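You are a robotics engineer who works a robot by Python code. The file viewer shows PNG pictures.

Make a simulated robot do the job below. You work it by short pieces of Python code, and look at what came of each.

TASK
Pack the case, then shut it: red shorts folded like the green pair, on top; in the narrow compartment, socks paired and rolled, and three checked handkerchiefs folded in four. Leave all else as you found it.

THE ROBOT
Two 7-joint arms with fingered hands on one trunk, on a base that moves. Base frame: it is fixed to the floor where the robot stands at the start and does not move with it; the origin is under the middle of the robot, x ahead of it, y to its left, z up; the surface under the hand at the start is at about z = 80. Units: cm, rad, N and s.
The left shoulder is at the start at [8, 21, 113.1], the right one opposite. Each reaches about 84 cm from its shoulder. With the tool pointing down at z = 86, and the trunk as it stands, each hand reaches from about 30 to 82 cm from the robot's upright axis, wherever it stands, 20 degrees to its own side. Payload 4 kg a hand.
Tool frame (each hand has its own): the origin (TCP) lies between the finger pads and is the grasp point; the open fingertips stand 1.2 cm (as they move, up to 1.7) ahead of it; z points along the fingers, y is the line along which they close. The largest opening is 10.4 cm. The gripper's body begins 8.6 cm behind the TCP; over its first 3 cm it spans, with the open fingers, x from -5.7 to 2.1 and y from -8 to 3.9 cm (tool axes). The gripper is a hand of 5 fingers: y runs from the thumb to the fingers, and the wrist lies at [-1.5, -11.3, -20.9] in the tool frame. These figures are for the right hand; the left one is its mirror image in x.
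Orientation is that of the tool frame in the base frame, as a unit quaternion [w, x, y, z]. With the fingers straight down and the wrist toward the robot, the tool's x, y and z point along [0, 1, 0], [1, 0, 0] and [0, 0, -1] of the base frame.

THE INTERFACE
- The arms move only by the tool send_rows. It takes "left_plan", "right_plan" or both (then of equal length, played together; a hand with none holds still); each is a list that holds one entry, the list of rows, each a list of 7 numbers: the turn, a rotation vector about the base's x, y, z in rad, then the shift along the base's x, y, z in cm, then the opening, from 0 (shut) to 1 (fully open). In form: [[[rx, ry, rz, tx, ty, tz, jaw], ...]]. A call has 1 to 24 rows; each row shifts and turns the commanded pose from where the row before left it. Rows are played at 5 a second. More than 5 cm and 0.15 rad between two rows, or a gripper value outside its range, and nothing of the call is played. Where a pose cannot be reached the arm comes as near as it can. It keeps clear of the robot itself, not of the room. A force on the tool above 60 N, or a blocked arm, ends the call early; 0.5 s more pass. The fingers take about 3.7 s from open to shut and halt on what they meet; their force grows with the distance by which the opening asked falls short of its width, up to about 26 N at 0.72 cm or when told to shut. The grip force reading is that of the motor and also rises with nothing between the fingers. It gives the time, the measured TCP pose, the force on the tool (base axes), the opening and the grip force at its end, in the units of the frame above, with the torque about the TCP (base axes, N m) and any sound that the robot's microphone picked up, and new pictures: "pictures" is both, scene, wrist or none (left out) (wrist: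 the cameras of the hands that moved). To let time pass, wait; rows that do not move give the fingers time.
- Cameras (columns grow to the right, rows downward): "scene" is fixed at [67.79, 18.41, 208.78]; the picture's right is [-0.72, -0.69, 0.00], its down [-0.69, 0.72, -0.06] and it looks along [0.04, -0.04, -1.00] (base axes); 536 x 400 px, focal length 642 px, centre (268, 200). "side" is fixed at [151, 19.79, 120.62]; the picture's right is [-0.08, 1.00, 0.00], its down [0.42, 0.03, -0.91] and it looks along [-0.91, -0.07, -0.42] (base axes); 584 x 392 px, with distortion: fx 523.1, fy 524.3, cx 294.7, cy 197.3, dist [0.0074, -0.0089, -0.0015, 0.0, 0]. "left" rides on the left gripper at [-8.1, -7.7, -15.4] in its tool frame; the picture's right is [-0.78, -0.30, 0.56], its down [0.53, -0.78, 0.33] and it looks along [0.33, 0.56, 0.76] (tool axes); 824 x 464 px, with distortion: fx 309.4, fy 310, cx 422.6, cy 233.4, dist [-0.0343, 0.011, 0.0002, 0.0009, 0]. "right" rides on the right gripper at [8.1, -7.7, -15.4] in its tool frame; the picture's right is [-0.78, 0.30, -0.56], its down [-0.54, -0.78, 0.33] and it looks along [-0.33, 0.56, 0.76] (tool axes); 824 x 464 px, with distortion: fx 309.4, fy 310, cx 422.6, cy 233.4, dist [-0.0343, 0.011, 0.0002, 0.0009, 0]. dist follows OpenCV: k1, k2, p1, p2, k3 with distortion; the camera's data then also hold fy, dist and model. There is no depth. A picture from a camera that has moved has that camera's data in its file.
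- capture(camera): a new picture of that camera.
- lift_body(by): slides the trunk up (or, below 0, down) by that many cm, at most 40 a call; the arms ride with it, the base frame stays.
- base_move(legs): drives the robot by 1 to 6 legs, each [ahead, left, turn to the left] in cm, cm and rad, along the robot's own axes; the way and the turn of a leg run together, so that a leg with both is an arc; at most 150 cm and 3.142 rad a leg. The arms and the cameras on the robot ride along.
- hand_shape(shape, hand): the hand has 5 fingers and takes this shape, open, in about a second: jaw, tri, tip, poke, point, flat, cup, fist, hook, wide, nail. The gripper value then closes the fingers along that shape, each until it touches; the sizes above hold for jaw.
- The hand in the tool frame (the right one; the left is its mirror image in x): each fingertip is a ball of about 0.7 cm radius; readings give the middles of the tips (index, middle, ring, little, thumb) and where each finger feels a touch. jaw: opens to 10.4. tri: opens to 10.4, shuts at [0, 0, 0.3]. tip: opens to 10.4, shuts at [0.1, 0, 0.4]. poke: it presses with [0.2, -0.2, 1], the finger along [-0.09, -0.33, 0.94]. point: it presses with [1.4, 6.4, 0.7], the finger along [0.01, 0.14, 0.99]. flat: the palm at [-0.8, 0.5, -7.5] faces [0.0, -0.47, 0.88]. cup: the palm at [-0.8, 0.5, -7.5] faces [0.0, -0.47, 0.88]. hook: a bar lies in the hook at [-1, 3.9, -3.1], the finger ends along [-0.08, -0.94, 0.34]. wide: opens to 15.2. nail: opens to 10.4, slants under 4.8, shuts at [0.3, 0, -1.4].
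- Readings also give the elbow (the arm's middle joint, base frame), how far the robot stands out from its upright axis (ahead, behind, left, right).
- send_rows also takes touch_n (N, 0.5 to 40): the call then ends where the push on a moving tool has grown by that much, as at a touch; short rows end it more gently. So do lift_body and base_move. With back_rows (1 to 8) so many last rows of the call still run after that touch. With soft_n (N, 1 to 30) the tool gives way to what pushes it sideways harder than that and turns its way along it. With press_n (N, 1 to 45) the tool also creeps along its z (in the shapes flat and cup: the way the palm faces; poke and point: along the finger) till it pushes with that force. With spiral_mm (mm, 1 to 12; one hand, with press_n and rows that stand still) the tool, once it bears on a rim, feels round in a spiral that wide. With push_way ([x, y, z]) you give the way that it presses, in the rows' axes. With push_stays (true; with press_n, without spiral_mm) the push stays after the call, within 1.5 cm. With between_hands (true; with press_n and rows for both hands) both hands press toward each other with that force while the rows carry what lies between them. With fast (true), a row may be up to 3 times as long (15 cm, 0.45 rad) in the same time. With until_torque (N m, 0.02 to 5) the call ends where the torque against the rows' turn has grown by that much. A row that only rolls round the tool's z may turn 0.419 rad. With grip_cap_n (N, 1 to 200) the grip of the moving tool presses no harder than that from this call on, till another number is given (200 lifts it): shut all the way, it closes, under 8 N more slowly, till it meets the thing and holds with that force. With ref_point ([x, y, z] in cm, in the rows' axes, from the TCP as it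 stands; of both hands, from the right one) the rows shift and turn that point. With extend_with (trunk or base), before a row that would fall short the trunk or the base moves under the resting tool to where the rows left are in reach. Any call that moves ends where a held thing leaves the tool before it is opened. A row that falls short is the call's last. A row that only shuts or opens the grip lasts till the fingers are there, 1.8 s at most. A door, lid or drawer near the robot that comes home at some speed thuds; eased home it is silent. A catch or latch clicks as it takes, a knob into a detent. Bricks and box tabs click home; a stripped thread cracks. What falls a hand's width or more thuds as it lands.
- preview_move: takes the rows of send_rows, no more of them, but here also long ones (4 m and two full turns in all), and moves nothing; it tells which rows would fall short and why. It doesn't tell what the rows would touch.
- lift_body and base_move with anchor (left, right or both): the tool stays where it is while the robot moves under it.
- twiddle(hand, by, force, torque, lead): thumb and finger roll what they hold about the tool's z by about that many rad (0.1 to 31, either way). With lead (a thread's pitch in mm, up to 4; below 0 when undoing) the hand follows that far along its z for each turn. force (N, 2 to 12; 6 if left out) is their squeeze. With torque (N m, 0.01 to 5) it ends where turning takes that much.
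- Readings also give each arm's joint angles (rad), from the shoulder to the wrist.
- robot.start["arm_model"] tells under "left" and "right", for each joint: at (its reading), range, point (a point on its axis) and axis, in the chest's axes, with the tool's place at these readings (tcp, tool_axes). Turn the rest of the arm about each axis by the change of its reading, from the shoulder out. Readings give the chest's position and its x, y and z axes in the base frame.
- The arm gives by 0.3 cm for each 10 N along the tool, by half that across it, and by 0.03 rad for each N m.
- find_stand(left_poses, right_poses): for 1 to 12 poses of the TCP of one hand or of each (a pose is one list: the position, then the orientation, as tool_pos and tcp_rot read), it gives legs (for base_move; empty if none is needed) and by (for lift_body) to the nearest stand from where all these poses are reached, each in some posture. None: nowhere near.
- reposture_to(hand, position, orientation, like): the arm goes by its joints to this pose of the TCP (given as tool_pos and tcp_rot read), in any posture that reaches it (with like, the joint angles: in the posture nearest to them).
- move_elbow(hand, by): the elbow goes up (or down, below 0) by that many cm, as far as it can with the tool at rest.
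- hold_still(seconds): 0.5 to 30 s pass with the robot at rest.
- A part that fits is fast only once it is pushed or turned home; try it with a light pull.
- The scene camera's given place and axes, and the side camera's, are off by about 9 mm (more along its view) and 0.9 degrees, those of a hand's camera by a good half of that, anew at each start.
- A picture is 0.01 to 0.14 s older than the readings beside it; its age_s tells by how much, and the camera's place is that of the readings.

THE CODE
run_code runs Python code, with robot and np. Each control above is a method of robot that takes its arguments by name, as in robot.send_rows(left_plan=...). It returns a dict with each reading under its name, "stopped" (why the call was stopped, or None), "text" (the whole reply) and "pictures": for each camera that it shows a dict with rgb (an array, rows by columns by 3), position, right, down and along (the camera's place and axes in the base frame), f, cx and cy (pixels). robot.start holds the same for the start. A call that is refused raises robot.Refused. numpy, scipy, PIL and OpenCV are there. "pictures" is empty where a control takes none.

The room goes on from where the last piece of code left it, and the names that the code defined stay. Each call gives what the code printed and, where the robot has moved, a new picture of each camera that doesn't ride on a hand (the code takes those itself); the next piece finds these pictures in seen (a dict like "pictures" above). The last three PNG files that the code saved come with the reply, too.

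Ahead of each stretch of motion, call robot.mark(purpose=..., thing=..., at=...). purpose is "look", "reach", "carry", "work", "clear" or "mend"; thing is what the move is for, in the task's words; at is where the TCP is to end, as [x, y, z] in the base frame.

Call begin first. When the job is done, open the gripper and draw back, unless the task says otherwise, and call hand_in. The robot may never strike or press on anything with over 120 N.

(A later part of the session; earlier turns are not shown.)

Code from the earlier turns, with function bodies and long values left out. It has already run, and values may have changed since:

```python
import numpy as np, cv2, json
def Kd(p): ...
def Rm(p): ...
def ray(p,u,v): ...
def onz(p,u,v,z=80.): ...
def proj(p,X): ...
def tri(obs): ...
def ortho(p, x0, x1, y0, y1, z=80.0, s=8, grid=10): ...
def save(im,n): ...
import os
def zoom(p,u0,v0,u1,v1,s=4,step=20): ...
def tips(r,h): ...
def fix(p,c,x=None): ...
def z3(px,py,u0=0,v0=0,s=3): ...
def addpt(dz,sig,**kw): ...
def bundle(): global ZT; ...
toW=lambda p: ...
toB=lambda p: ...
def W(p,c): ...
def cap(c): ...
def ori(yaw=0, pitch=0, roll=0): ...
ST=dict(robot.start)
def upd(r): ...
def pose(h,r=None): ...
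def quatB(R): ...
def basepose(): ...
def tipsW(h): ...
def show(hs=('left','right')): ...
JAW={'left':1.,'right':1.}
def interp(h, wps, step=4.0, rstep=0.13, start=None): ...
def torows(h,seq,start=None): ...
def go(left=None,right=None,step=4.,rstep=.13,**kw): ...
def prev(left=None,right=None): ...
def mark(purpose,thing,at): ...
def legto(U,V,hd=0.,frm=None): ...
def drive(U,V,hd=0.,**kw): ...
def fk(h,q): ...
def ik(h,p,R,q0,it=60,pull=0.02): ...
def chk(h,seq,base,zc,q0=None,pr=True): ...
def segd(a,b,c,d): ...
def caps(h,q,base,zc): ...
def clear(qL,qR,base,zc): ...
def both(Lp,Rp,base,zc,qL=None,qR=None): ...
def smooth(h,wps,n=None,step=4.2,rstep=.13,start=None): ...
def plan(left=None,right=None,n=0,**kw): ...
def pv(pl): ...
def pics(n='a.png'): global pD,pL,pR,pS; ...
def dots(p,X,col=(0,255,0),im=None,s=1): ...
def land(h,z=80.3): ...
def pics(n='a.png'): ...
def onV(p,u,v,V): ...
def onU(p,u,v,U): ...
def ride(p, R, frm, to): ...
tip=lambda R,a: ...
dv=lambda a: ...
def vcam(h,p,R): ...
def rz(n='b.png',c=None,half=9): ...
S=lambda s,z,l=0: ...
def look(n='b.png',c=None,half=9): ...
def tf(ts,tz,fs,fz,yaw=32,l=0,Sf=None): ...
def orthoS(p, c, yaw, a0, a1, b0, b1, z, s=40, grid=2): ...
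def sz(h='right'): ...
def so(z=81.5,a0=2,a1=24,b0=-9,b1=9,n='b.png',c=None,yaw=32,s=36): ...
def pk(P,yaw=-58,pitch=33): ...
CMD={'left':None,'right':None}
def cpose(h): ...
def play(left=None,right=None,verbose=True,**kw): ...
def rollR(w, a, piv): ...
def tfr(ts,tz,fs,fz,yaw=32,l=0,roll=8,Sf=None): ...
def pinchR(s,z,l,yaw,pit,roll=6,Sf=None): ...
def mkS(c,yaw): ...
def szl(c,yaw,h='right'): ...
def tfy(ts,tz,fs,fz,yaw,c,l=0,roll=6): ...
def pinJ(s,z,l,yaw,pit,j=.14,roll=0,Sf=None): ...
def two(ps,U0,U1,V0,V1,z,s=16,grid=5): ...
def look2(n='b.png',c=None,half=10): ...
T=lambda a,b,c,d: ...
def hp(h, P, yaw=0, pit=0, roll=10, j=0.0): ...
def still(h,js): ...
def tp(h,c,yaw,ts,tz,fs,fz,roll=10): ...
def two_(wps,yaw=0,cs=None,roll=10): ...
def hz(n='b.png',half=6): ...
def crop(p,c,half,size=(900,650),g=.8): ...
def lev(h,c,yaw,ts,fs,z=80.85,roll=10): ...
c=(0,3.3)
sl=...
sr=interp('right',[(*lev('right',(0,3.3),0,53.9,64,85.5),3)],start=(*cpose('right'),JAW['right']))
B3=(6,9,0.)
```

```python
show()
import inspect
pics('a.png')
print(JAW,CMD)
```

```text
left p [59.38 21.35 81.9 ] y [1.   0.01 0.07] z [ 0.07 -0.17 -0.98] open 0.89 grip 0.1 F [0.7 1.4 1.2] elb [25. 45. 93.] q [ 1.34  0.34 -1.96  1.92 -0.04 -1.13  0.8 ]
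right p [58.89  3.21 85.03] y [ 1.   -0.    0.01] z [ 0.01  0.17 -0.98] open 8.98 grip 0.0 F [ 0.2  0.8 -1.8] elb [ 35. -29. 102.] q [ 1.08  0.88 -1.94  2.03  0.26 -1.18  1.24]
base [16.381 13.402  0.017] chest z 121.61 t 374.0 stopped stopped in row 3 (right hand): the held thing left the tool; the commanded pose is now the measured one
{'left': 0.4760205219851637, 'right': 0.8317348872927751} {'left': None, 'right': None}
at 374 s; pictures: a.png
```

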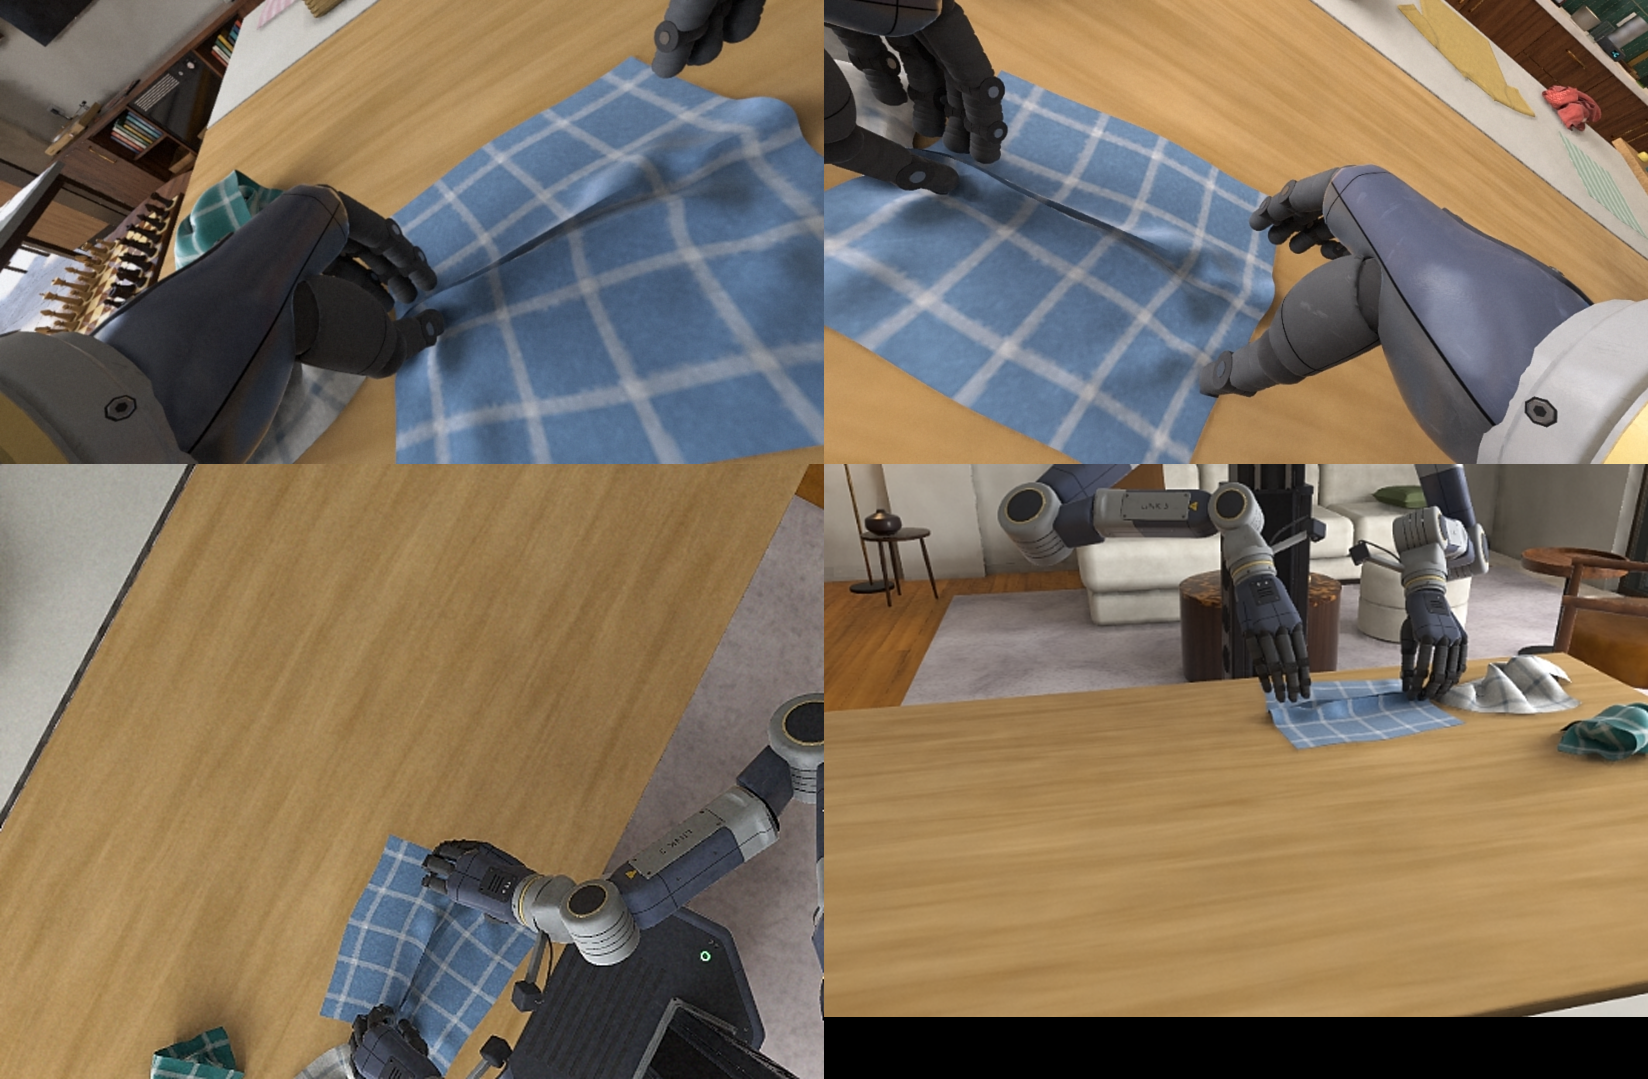

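```python
import time
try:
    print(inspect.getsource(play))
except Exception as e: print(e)
print(ori(0,0,0)); print(ori(20,0,0)); print(ori(0,30,0)); print(ori(0,0,10))
print(tipsW('left')); print(tipsW('right'))
print(hp('left',[50,20,82],0,0,10,0.0)); print(hp('right',[50,20,82],0,0,10,0.0))
print(ST.keys() if hasattr(ST,'keys') else ST)
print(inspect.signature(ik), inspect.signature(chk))
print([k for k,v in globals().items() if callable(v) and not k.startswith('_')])
```

```text
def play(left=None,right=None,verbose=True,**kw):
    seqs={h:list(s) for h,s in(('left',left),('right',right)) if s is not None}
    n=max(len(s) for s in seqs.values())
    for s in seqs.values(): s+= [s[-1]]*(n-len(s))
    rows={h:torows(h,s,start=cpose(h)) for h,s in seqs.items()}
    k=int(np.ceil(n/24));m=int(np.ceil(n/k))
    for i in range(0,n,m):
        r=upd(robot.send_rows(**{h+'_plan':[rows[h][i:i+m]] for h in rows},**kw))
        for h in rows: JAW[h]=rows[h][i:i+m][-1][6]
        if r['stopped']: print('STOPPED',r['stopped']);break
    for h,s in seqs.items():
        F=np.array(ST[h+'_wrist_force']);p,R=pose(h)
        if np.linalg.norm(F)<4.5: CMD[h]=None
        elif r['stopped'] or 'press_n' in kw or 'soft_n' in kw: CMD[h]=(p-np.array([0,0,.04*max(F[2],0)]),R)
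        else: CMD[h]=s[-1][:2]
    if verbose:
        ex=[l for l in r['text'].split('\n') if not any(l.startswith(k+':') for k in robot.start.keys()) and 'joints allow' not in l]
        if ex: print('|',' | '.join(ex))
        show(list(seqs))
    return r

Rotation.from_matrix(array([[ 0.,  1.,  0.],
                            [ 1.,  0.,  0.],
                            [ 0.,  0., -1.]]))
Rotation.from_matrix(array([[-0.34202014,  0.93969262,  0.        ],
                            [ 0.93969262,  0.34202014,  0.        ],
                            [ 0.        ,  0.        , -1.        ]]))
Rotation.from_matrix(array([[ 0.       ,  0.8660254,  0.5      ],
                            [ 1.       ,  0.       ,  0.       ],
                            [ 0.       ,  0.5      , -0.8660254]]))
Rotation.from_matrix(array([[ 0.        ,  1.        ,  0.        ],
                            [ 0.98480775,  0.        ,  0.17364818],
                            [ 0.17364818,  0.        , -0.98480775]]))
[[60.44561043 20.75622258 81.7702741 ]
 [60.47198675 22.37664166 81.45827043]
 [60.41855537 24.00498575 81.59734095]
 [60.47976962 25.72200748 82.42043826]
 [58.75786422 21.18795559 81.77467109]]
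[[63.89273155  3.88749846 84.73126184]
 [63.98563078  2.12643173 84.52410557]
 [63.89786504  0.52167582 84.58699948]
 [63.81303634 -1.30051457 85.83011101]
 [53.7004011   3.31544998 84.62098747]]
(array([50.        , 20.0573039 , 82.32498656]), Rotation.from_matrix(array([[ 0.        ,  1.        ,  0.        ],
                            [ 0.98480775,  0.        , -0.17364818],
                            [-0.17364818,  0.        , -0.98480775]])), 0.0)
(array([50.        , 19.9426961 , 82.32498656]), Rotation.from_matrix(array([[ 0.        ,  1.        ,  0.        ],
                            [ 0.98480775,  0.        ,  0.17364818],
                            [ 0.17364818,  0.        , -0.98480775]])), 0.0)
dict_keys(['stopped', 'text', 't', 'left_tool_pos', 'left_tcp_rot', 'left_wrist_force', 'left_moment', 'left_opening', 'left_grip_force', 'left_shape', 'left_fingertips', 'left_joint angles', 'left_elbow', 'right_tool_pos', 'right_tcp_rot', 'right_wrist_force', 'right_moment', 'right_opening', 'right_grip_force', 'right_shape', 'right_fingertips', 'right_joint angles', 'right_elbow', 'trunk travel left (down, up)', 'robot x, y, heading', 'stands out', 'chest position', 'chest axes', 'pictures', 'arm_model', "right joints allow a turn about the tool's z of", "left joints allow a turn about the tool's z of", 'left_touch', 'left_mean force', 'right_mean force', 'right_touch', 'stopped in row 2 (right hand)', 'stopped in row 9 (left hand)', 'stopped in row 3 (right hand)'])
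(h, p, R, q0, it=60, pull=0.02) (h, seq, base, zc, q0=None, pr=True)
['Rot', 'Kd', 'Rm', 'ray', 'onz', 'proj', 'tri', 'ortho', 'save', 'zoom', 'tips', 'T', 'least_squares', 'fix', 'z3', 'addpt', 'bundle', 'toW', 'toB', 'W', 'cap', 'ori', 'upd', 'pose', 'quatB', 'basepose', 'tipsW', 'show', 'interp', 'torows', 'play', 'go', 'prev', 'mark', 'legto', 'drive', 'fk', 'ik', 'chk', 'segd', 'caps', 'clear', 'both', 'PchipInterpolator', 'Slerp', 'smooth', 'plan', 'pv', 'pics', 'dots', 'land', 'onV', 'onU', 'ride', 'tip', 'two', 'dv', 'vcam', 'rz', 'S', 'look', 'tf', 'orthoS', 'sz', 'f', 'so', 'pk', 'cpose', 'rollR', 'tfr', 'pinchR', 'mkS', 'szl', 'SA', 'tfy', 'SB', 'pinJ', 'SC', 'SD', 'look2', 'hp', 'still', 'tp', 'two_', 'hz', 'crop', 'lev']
at 374 s; pictures: none, as the robot has not moved
```

```python
def pathchk(Ls,Rs,base,zc,qL=None,qR=None):
    out=[]
    for Lp,Rp in zip(Ls,Rs):
        o,(qL,qR)=both(Lp[:2],Rp[:2],base,zc,qL,qR);out.append(o)
    return np.array(out),qL,qR
for bu in (-14,-7,0):
  for zc in (112,121.6,130):
    for yw in (0,12):
        Ls=[];Rs=[]
        for (U,z,pit) in ((56,86,10),(52,83,22),(48,81,35),(44,79,45),(43,79.5,55),(45,90,35),(48,104,15),(60,93,0),(52,85,15),(48,82,25)):
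            Ls.append(hp('left',[U,20,z],-yw,pit,0));Rs.append(hp('right',[U,0,z],yw,pit,0))
        o,qL,qR=pathchk(Ls,Rs,(bu,10,0),zc)
        print(bu,zc,yw,'err',o[:,[0,3]].max(0),'marg',o[:,[1,4]].min(0),'elbz',o[:,[2,5]].min(0),'clear',o[:,6].min(), o[:,0].round(0))
```

```text
-14 112 0 err [0. 0.] marg [0.39 0.41] elbz [81.53 81.53] clear -1.2 [0. 0. 0. 0. 0. 0. 0. 0. 0. 0.]
-14 112 12 err [0. 0.] marg [0.48 0.42] elbz [81.52 81.54] clear -5.47 [0. 0. 0. 0. 0. 0. 0. 0. 0. 0.]
-14 121.6 0 err [ 0.   11.94] marg [0.53 0.02] elbz [91.12 91.13] clear -1.2 [0. 0. 0. 0. 0. 0. 0. 0. 0. 0.]
-14 121.6 12 err [0. 0.] marg [0.54 0.54] elbz [91.1  91.08] clear 2.36 [0. 0. 0. 0. 0. 0. 0. 0. 0. 0.]
-14 130 0 err [0. 0.] marg [0.39 0.39] elbz [100.16 100.14] clear -1.2 [0. 0. 0. 0. 0. 0. 0. 0. 0. 0.]
-14 130 12 err [0. 0.] marg [0.37 0.37] elbz [99.49 99.47] clear 2.36 [0. 0. 0. 0. 0. 0. 0. 0. 0. 0.]
-7 112 0 err [0. 0.] marg [0.41 0.4 ] elbz [81.59 82.05] clear -1.2 [0. 0. 0. 0. 0. 0. 0. 0. 0. 0.]
-7 112 12 err [0. 0.] marg [0.46 0.23] elbz [81.54 82.64] clear 2.36 [0. 0. 0. 0. 0. 0. 0. 0. 0. 0.]
-7 121.6 0 err [0. 0.] marg [0.5 0.4] elbz [91.1 91.2] clear -1.2 [0. 0. 0. 0. 0. 0. 0. 0. 0. 0.]
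-7 121.6 12 err [0. 0.] marg [0.45 0.19] elbz [91.15 91.55] clear 2.36 [0. 0. 0. 0. 0. 0. 0. 0. 0. 0.]
-7 130 0 err [0. 0.] marg [0.4 0.4] elbz [99.49 99.47] clear -1.2 [0. 0. 0. 0. 0. 0. 0. 0. 0. 0.]
-7 130 12 err [0. 0.] marg [0.67 0.67] elbz [99.49 99.47] clear 2.36 [0. 0. 0. 0. 0. 0. 0. 0. 0. 0.]
0 112 0 err [0. 0.] marg [0.28 0.02] elbz [82.99 85.99] clear -1.2 [0. 0. 0. 0. 0. 0. 0. 0. 0. 0.]
0 112 12 err [0.   3.01] marg [0.25 0.02] elbz [82.99 87.3 ] clear 2.36 [0. 0. 0. 0. 0. 0. 0. 0. 0. 0.]
0 121.6 0 err [0.   1.52] marg [0.21 0.02] elbz [91.13 92.26] clear -1.64 [0. 0. 0. 0. 0. 0. 0. 0. 0. 0.]
0 121.6 12 err [0.   3.76] marg [0.42 0.02] elbz [91.14 93.95] clear 2.36 [0. 0. 0. 0. 0. 0. 0. 0. 0. 0.]
0 130 0 err [0. 0.] marg [0.48 0.04] elbz [99.56 99.85] clear -1.2 [0. 0. 0. 0. 0. 0. 0. 0. 0. 0.]
0 130 12 err [0.   1.83] marg [0.47 0.02] elbz [ 99.56 101.03] clear 2.36 [0. 0. 0. 0. 0. 0. 0. 0. 0. 0.]
at 374 s; pictures: none, as the robot has not moved
```

```python
JAW['left']=0.09;JAW['right']=0.86
mark('mend','blue handkerchief',[58,21.5,87])
pl=plan(left=[([59.4,21.35,82.3],None,.3),([59.2,21.4,85],ori(-4,8,-7),.45),([58,21.5,87.5],ori(-10,15,-3),.55)])
play(**pl)
r=drive(-9,8,0,anchor='both')
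pics('a.png')
```

```text
left p [58.02 21.54 87.57] y [ 0.95 -0.17  0.26] z [ 0.25 -0.1  -0.96] open 5.57 grip 0.0 F [0.2 1.5 0.9] elb [25. 50. 95.] q [ 1.39  0.5  -2.14  2.12 -0.16 -1.1   0.81]
base [16.381 13.402  0.017] chest z 121.61 t 375.5 stopped None
left p [58.32 22.11 87.47] y [ 0.95 -0.16  0.26] z [ 0.25 -0.09 -0.96] open 5.74 grip 0.0 F [-0.5  0.3  0.8] elb [ 17.  43. 101.] q [ 0.59  0.88 -1.23  1.26  0.46 -0.76  0.5 ]
right p [59.38  3.88 85.02] y [1.   0.01 0.  ] z [ 0.    0.17 -0.99] open 8.98 grip 0.1 F [-0.4 -0.5 -0.4] elb [ 26. -21. 108.] q [ 0.25  1.13 -1.4   0.92  0.76 -0.85  0.88]
base [-8.791  8.166  0.007] chest z 121.63 t 381.3 stopped None
at 381 s; pictures: scene, side, a.png
```

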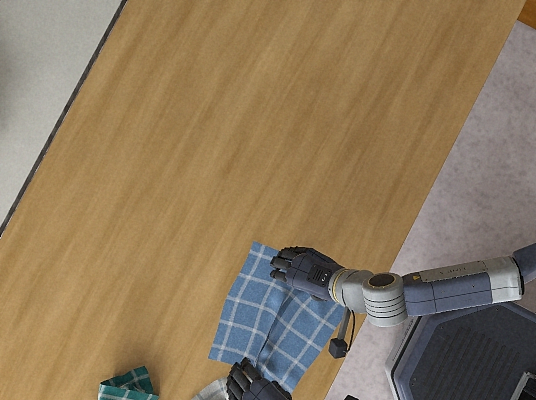

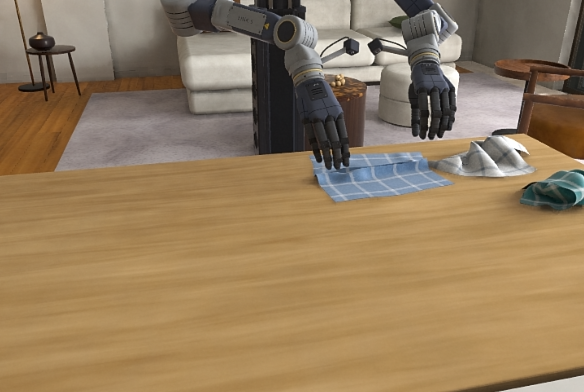

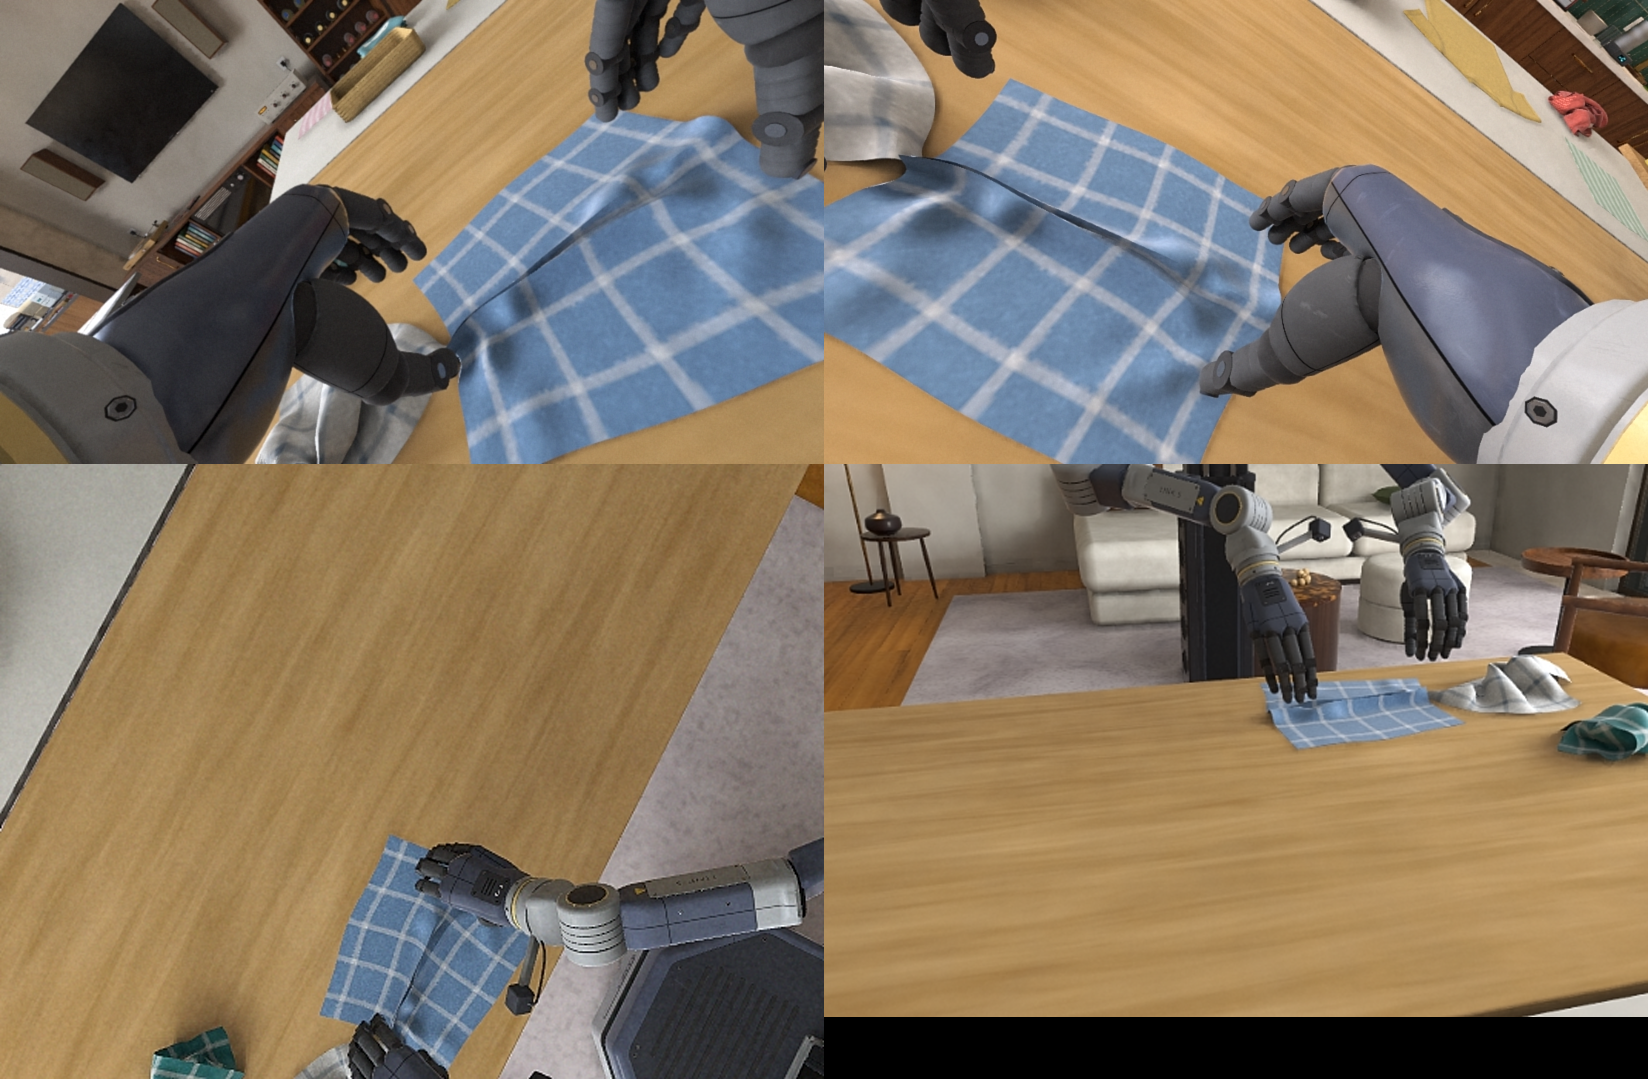

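```python
save(two([pS,pL,pR],40,74,-4,32,80.1,s=16,grid=5),'b.png')
```

```text
at 381 s; pictures: b.png
```

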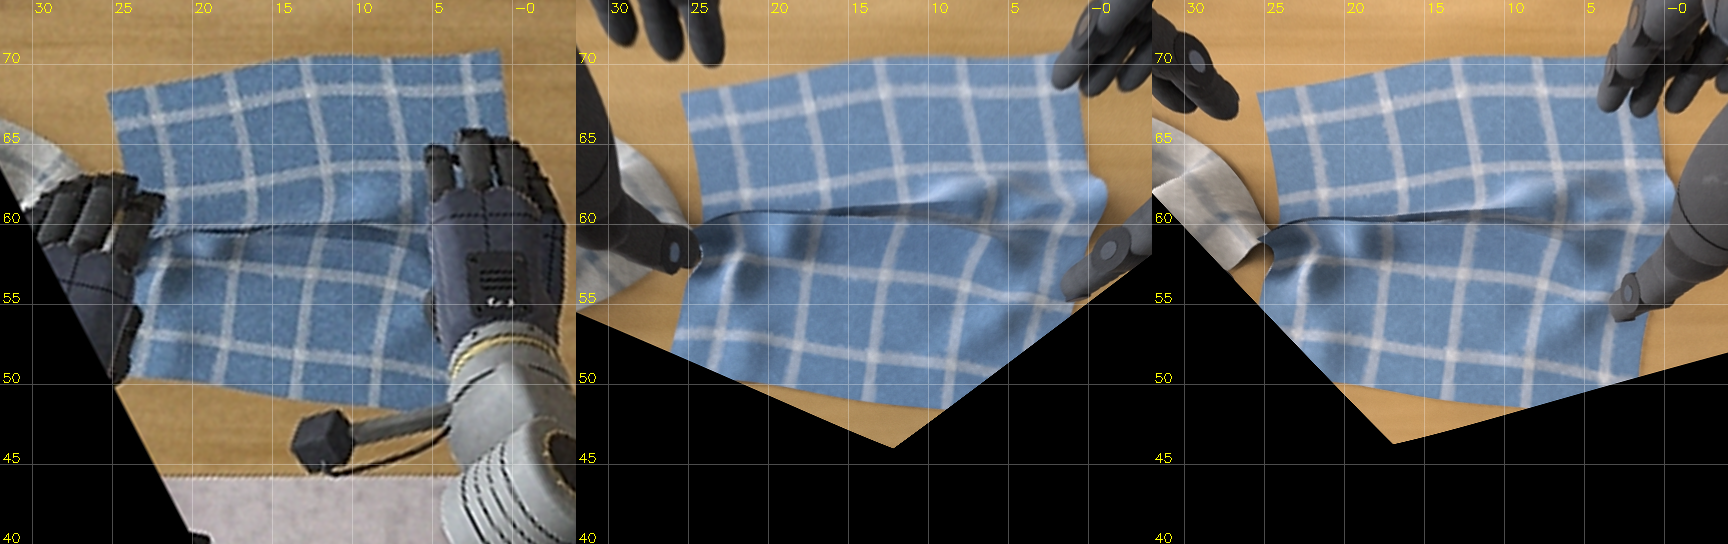

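```python
def ep(F,D,pit,yaw,roll=0):
    # pose with the fingers' tip line at F, tips D apart
    R=ori(yaw,pit,roll);return (np.array(F,float)-R.apply([0,D/2,.40]),R,max(0,(D-1.45)/10.4))
def et(Tt,D,pit,yaw,roll=0):
    R=ori(yaw,pit,roll);return (np.array(Tt,float)-R.apply([0,-D/2,.33]),R,max(0,(D-1.45)/10.4))
def thumb(w): return w[0]+w[1].apply([0,-(w[2]*10.4+1.45)/2,.33])
def fing(w): return w[0]+w[1].apply([0,(w[2]*10.4+1.45)/2,.4])
def tl(h):
    p,R=pose(h);return R.inv().apply(tipsW(h)-p).round(2)
print(tl('left'),tl('right'))
EDGE=44.3
def dragseq(F0,V1,yaw,z=80.72,f1=45.5,n=10,p0=-6,p1=52,D0=10,D1=5.2):
    out=[]
    for i in range(1,n+1):
        s=i/n;fs=F0[0]+(f1-F0[0])*(1-(1-s)**1.6);V=F0[1]+(V1-F0[1])*(1-(1-s)**1.6)
        pit=p0+(p1-p0)*np.clip((s-.08)/.92,0,1);D=D0+(D1-D0)*np.clip((s-.15)/.85,0,1)
        out.append(ep([fs,V,z],D,pit,yaw))
    return out
FL=[55.3,22.9];FR=[52.8,3.9]
dL=dragseq(FL,20.2,-12);dR=dragseq(FR,1.0,12)
for a,b in zip(dL,dR): print(fing(a).round(1),thumb(a).round(1),fing(b).round(1),thumb(b).round(1))
pl=plan(left=[ep([*FL,83.5],10,-6,-12),ep([*FL,81.4],10,-6,-12)],right=[ep([FR[0]+1,FR[1],83.3],10,-6,12),ep([*FR,81.4],10,-6,12)])
full={'left':pl['left']+dL,'right':pl['right']+dR}
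pv(full)
o,_,_=pathchk(full['left'],full['right'],basepose(),121.6);print(o)
```

```text
[[-0.6   3.5   0.39]
 [ 1.09  3.57  0.32]
 [ 2.85  3.59  0.11]
 [ 4.32  3.81 -1.19]
 [ 0.01 -3.66  0.32]] [[ 0.63  5.    0.44]
 [-1.14  5.1   0.34]
 [-2.67  5.12  0.03]
 [-4.29  4.95 -1.54]
 [ 0.01 -5.19  0.39]]
[53.8 22.5 80.7] [44.  24.6 81.6] [51.7  3.5 80.7] [41.9  1.4 81.6]
[52.4 22.1 80.7] [42.9 24.1 80.5] [50.6  3.  80.7] [41.1  1.  80.5]
[51.  21.7 80.7] [42.2 23.6 79.5] [49.6  2.6 80.7] [40.7  0.8 79.5]
[49.8 21.4 80.7] [41.7 23.1 78.7] [48.7  2.3 80.7] [40.6  0.5 78.7]
[48.7 21.1 80.7] [41.4 22.7 78. ] [47.9  2.  80.7] [40.5  0.4 78. ]
[47.8 20.8 80.7] [41.2 22.2 77.4] [47.2  1.7 80.7] [40.6  0.3 77.4]
[46.9 20.6 80.7] [41.2 21.8 77. ] [46.6  1.4 80.7] [40.9  0.2 77. ]
[46.2 20.4 80.7] [41.4 21.4 76.8] [46.1  1.2 80.7] [41.2  0.2 76.8]
[45.7 20.3 80.7] [41.8 21.1 76.6] [45.7  1.1 80.7] [41.7  0.2 76.6]
[45.5 20.2 80.7] [42.3 20.9 76.7] [45.5  1.  80.7] [42.3  0.3 76.7]
14 rows: every row is in reach
left fingertips at the last pose, as now bent (base frame): [[38.4, 31.8, 81.5], [38.4, 33.5, 81.6], [38.0, 35.2, 81.8], [37.0, 36.6, 82.7], [33.9, 32.1, 75.9]]
right fingertips at the last pose, as now bent (base frame): [[44.3, 15.2, 82.6], [45.1, 13.7, 82.6], [45.7, 12.2, 83.0], [45.4, 10.2, 83.8], [39.1, 11.7, 74.6]]
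[[  0.     1.07 100.67   0.     1.01 105.31   4.31]
 [  0.     0.94 100.37   0.     0.9  103.61   3.71]
 [  0.     0.86 101.08   0.     0.83 102.86   3.02]
 [  0.     0.88 100.66   0.     0.83 101.18   3.11]
 [  0.     0.88  99.08   0.     0.83  99.45   3.18]
 [  0.     0.96  96.01   0.     0.9   96.29   3.79]
 [  0.     1.04  93.33   0.     1.    93.55   4.31]
 [  0.     0.98  91.65   0.     0.98  91.8    4.77]
 [  0.     0.96  91.12   0.     0.96  91.13   5.18]
 [  0.     0.96  91.27   0.     0.97  91.22   5.53]
 [  0.     0.99  91.6    0.     1.01  91.55   5.8 ]
 [  0.     1.    91.76   0.     0.99  91.74   6.  ]
 [  0.     0.87  92.57   0.     1.    91.74   6.12]
 [  0.     0.56  93.55   0.     1.01  91.66   6.17]]
at 381 s; pictures: scene, side
```

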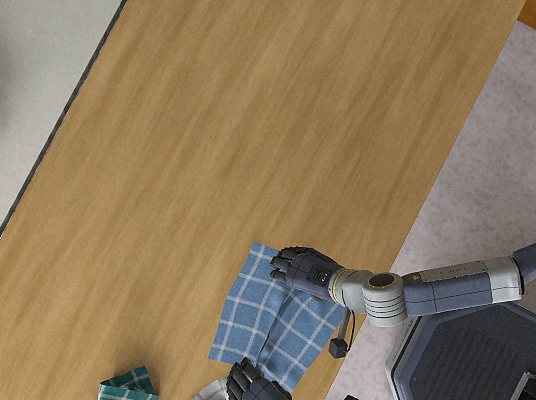

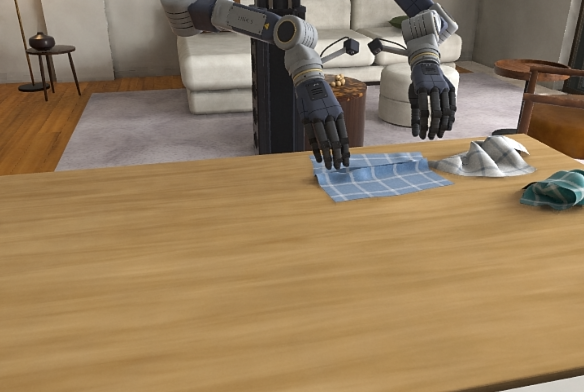

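```python
mark('work','blue handkerchief',[43.8,10.5,79])
L=pl['left']+[ep([*FL,80.72],10,-6,-12)]+dL;R_=pl['right']+[ep([*FR,80.72],10,-6,12)]+dR
play(left=L,right=R_)
print(tipsW('left').round(2),tipsW('right').round(2),ST.get('left_touch'),ST.get('right_touch'))
pics('a.png')
```

```text
left p [43.73 20.47 78.95] y [ 0.61 -0.13  0.78] z [ 0.77 -0.16 -0.62] open 3.84 grip 0.1 F [0.  1.1 1.4] elb [ 1. 45. 96.] q [ 1.34  0.54 -2.25  1.35 -1.8  -0.7   2.42]
right p [43.63  0.51 78.98] y [0.61 0.13 0.79] z [ 0.77  0.17 -0.62] open 3.72 grip 0.0 F [-0.8  0.7 -2.2] elb [  4. -27.  95.] q [ 1.19  0.48 -2.21  1.34 -1.67 -0.78  2.28]
base [-8.788  8.176  0.007] chest z 121.61 t 386.3 stopped None
[[45.47 19.57 80.74]
 [45.8  21.17 80.7 ]
 [45.95 22.85 80.95]
 [45.39 24.51 81.9 ]
 [42.33 20.76 76.63]] [[45.38  1.5  80.83]
 [45.75 -0.18 80.72]
 [45.76 -1.78 81.02]
 [45.33 -3.5  81.87]
 [42.3   0.17 76.76]] [None, None, None, None, [-0.32, -3.53, 1.22]] [None, [-1.55, 5.55, 1.09], None, None, None]
at 386 s; pictures: scene, side, a.png
```

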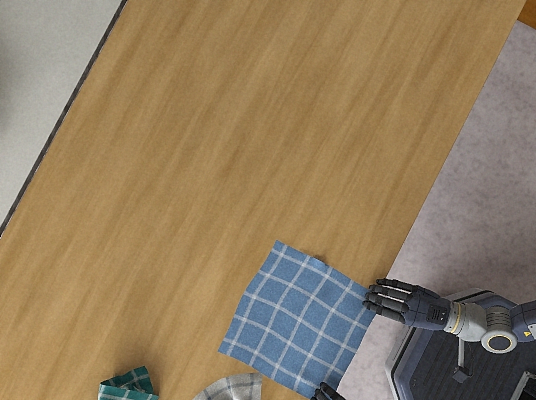

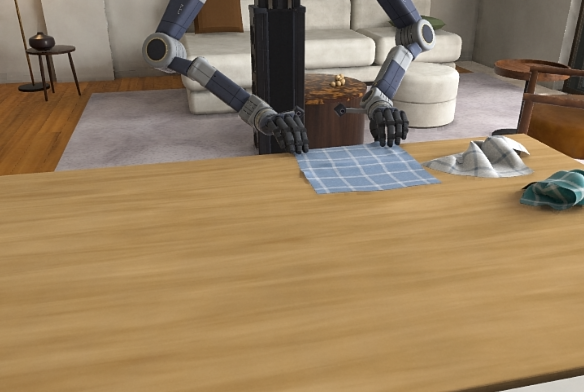

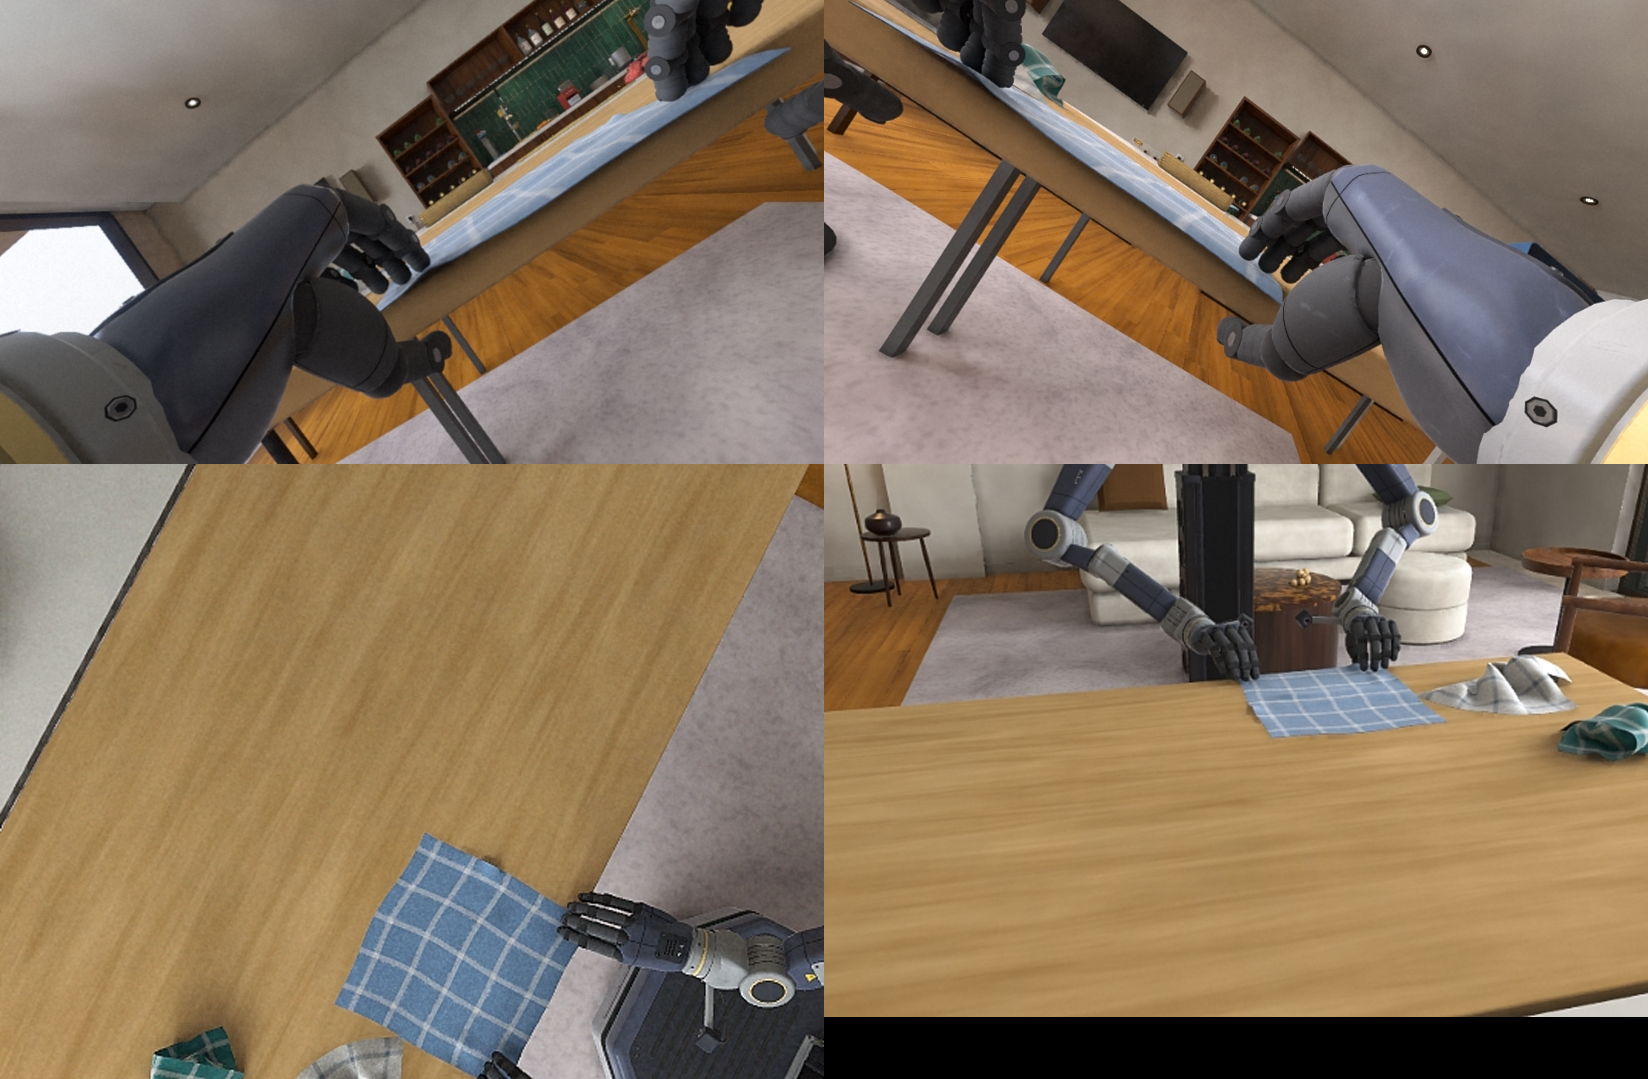

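```python
a=ortho(pS,36,72,-8,30,80.1,s=18,grid=5)
b=np.vstack([crop(pL,[44,14,79.5],12,(900,324)),crop(pR,[44,7,79.5],12,(900,324))])
save(np.hstack([a,b]),'b.png')
save(np.hstack([crop(pL,[44,20,79],6),crop(pR,[44,0.5,79],6)]),'c.png')
print(ST['left_wrist_force'],ST['right_wrist_force'])
```

```text
[-0.3, 1.1, 1.4] [-1.0, 0.4, -2.2]
at 386 s; pictures: b.png, c.png
```

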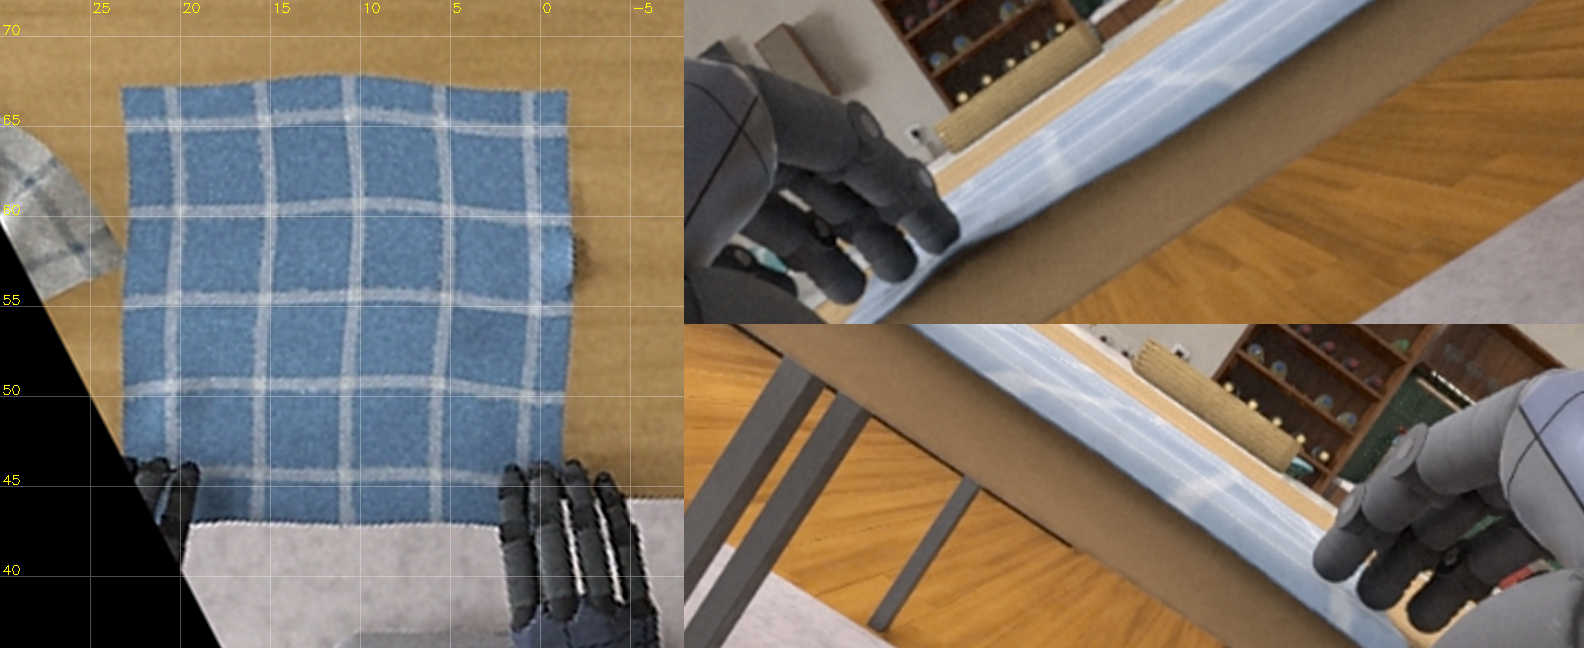

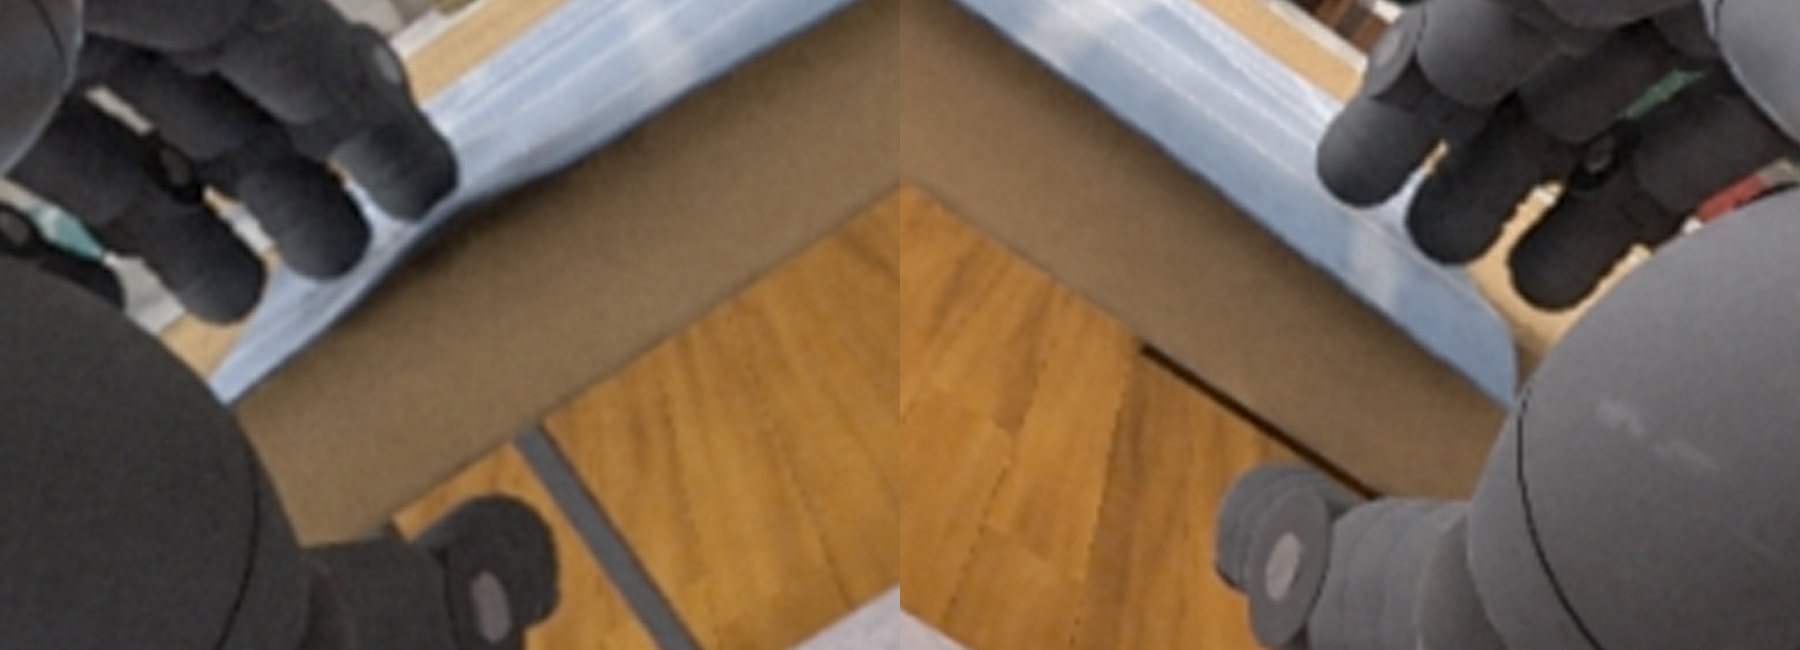

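```python
def edgeclose(V,yaw,f0=45.5,D0=5.2,pit=52,z=80.6):
    ks=[(f0,z,D0-.5),(f0,z,D0-1.),(f0-.05,z,3.7),(45.3,z,3.15),(44.95,z,2.6),(44.6,z,2.05),(44.3,z+.08,1.45),(44.15,z+.25,1.45),(44.15,z+.3,1.45)]
    return [ep([a,V,b],D,pit,yaw) for a,b,D in ks]
cL=edgeclose(20.3,-12);cR=edgeclose(.9,12)
print([thumb(w).round(1).tolist() for w in cL])
mark('reach','blue handkerchief',[43.6,10.5,80.4])
play(left=cL,right=cR)
print(tipsW('left').round(2),tipsW('right').round(2))
pics('a.png')
save(np.hstack([crop(pL,[44,20,80],6),crop(pR,[44,0.5,80],6)]),'c.png')
```

```text
[[42.6, 20.9, 76.9], [42.9, 20.8, 77.3], [43.2, 20.8, 77.7], [43.3, 20.7, 78.2], [43.3, 20.6, 78.6], [43.3, 20.6, 79.0], [43.4, 20.5, 79.6], [43.2, 20.5, 79.8], [43.2, 20.5, 79.8]]
| right_touch: [-, -, [-2.75, -0.4, 0.5], -, -]
left p [43.37 20.45 80.59] y [ 0.6  -0.12  0.79] z [ 0.77 -0.16 -0.61] open 0.91 grip 11.7 F [-0.2  1.   2.6] elb [ 1. 46. 96.] q [ 1.39  0.55 -2.28  1.42 -1.76 -0.69  2.36]
right p [43.36  0.73 80.64] y [0.6  0.13 0.79] z [ 0.78  0.16 -0.61] open 0.0 grip 8.0 F [0.6 0.2 1.5] elb [  4. -28.  95.] q [ 1.22  0.48 -2.23  1.4  -1.63 -0.78  2.21]
base [-8.788  8.176  0.007] chest z 121.61 t 388.6 stopped None
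[[44.   19.75 81.12]
 [44.42 21.32 81.2 ]
 [44.38 23.16 81.13]
 [43.83 24.7  82.02]
 [43.08 20.43 80.14]] [[44.01  1.51 80.86]
 [44.34 -0.23 80.61]
 [44.03 -1.91 80.52]
 [43.35 -3.55 81.5 ]
 [43.24  0.73 79.92]]
at 390 s; pictures: scene, side, a.png, c.png
```

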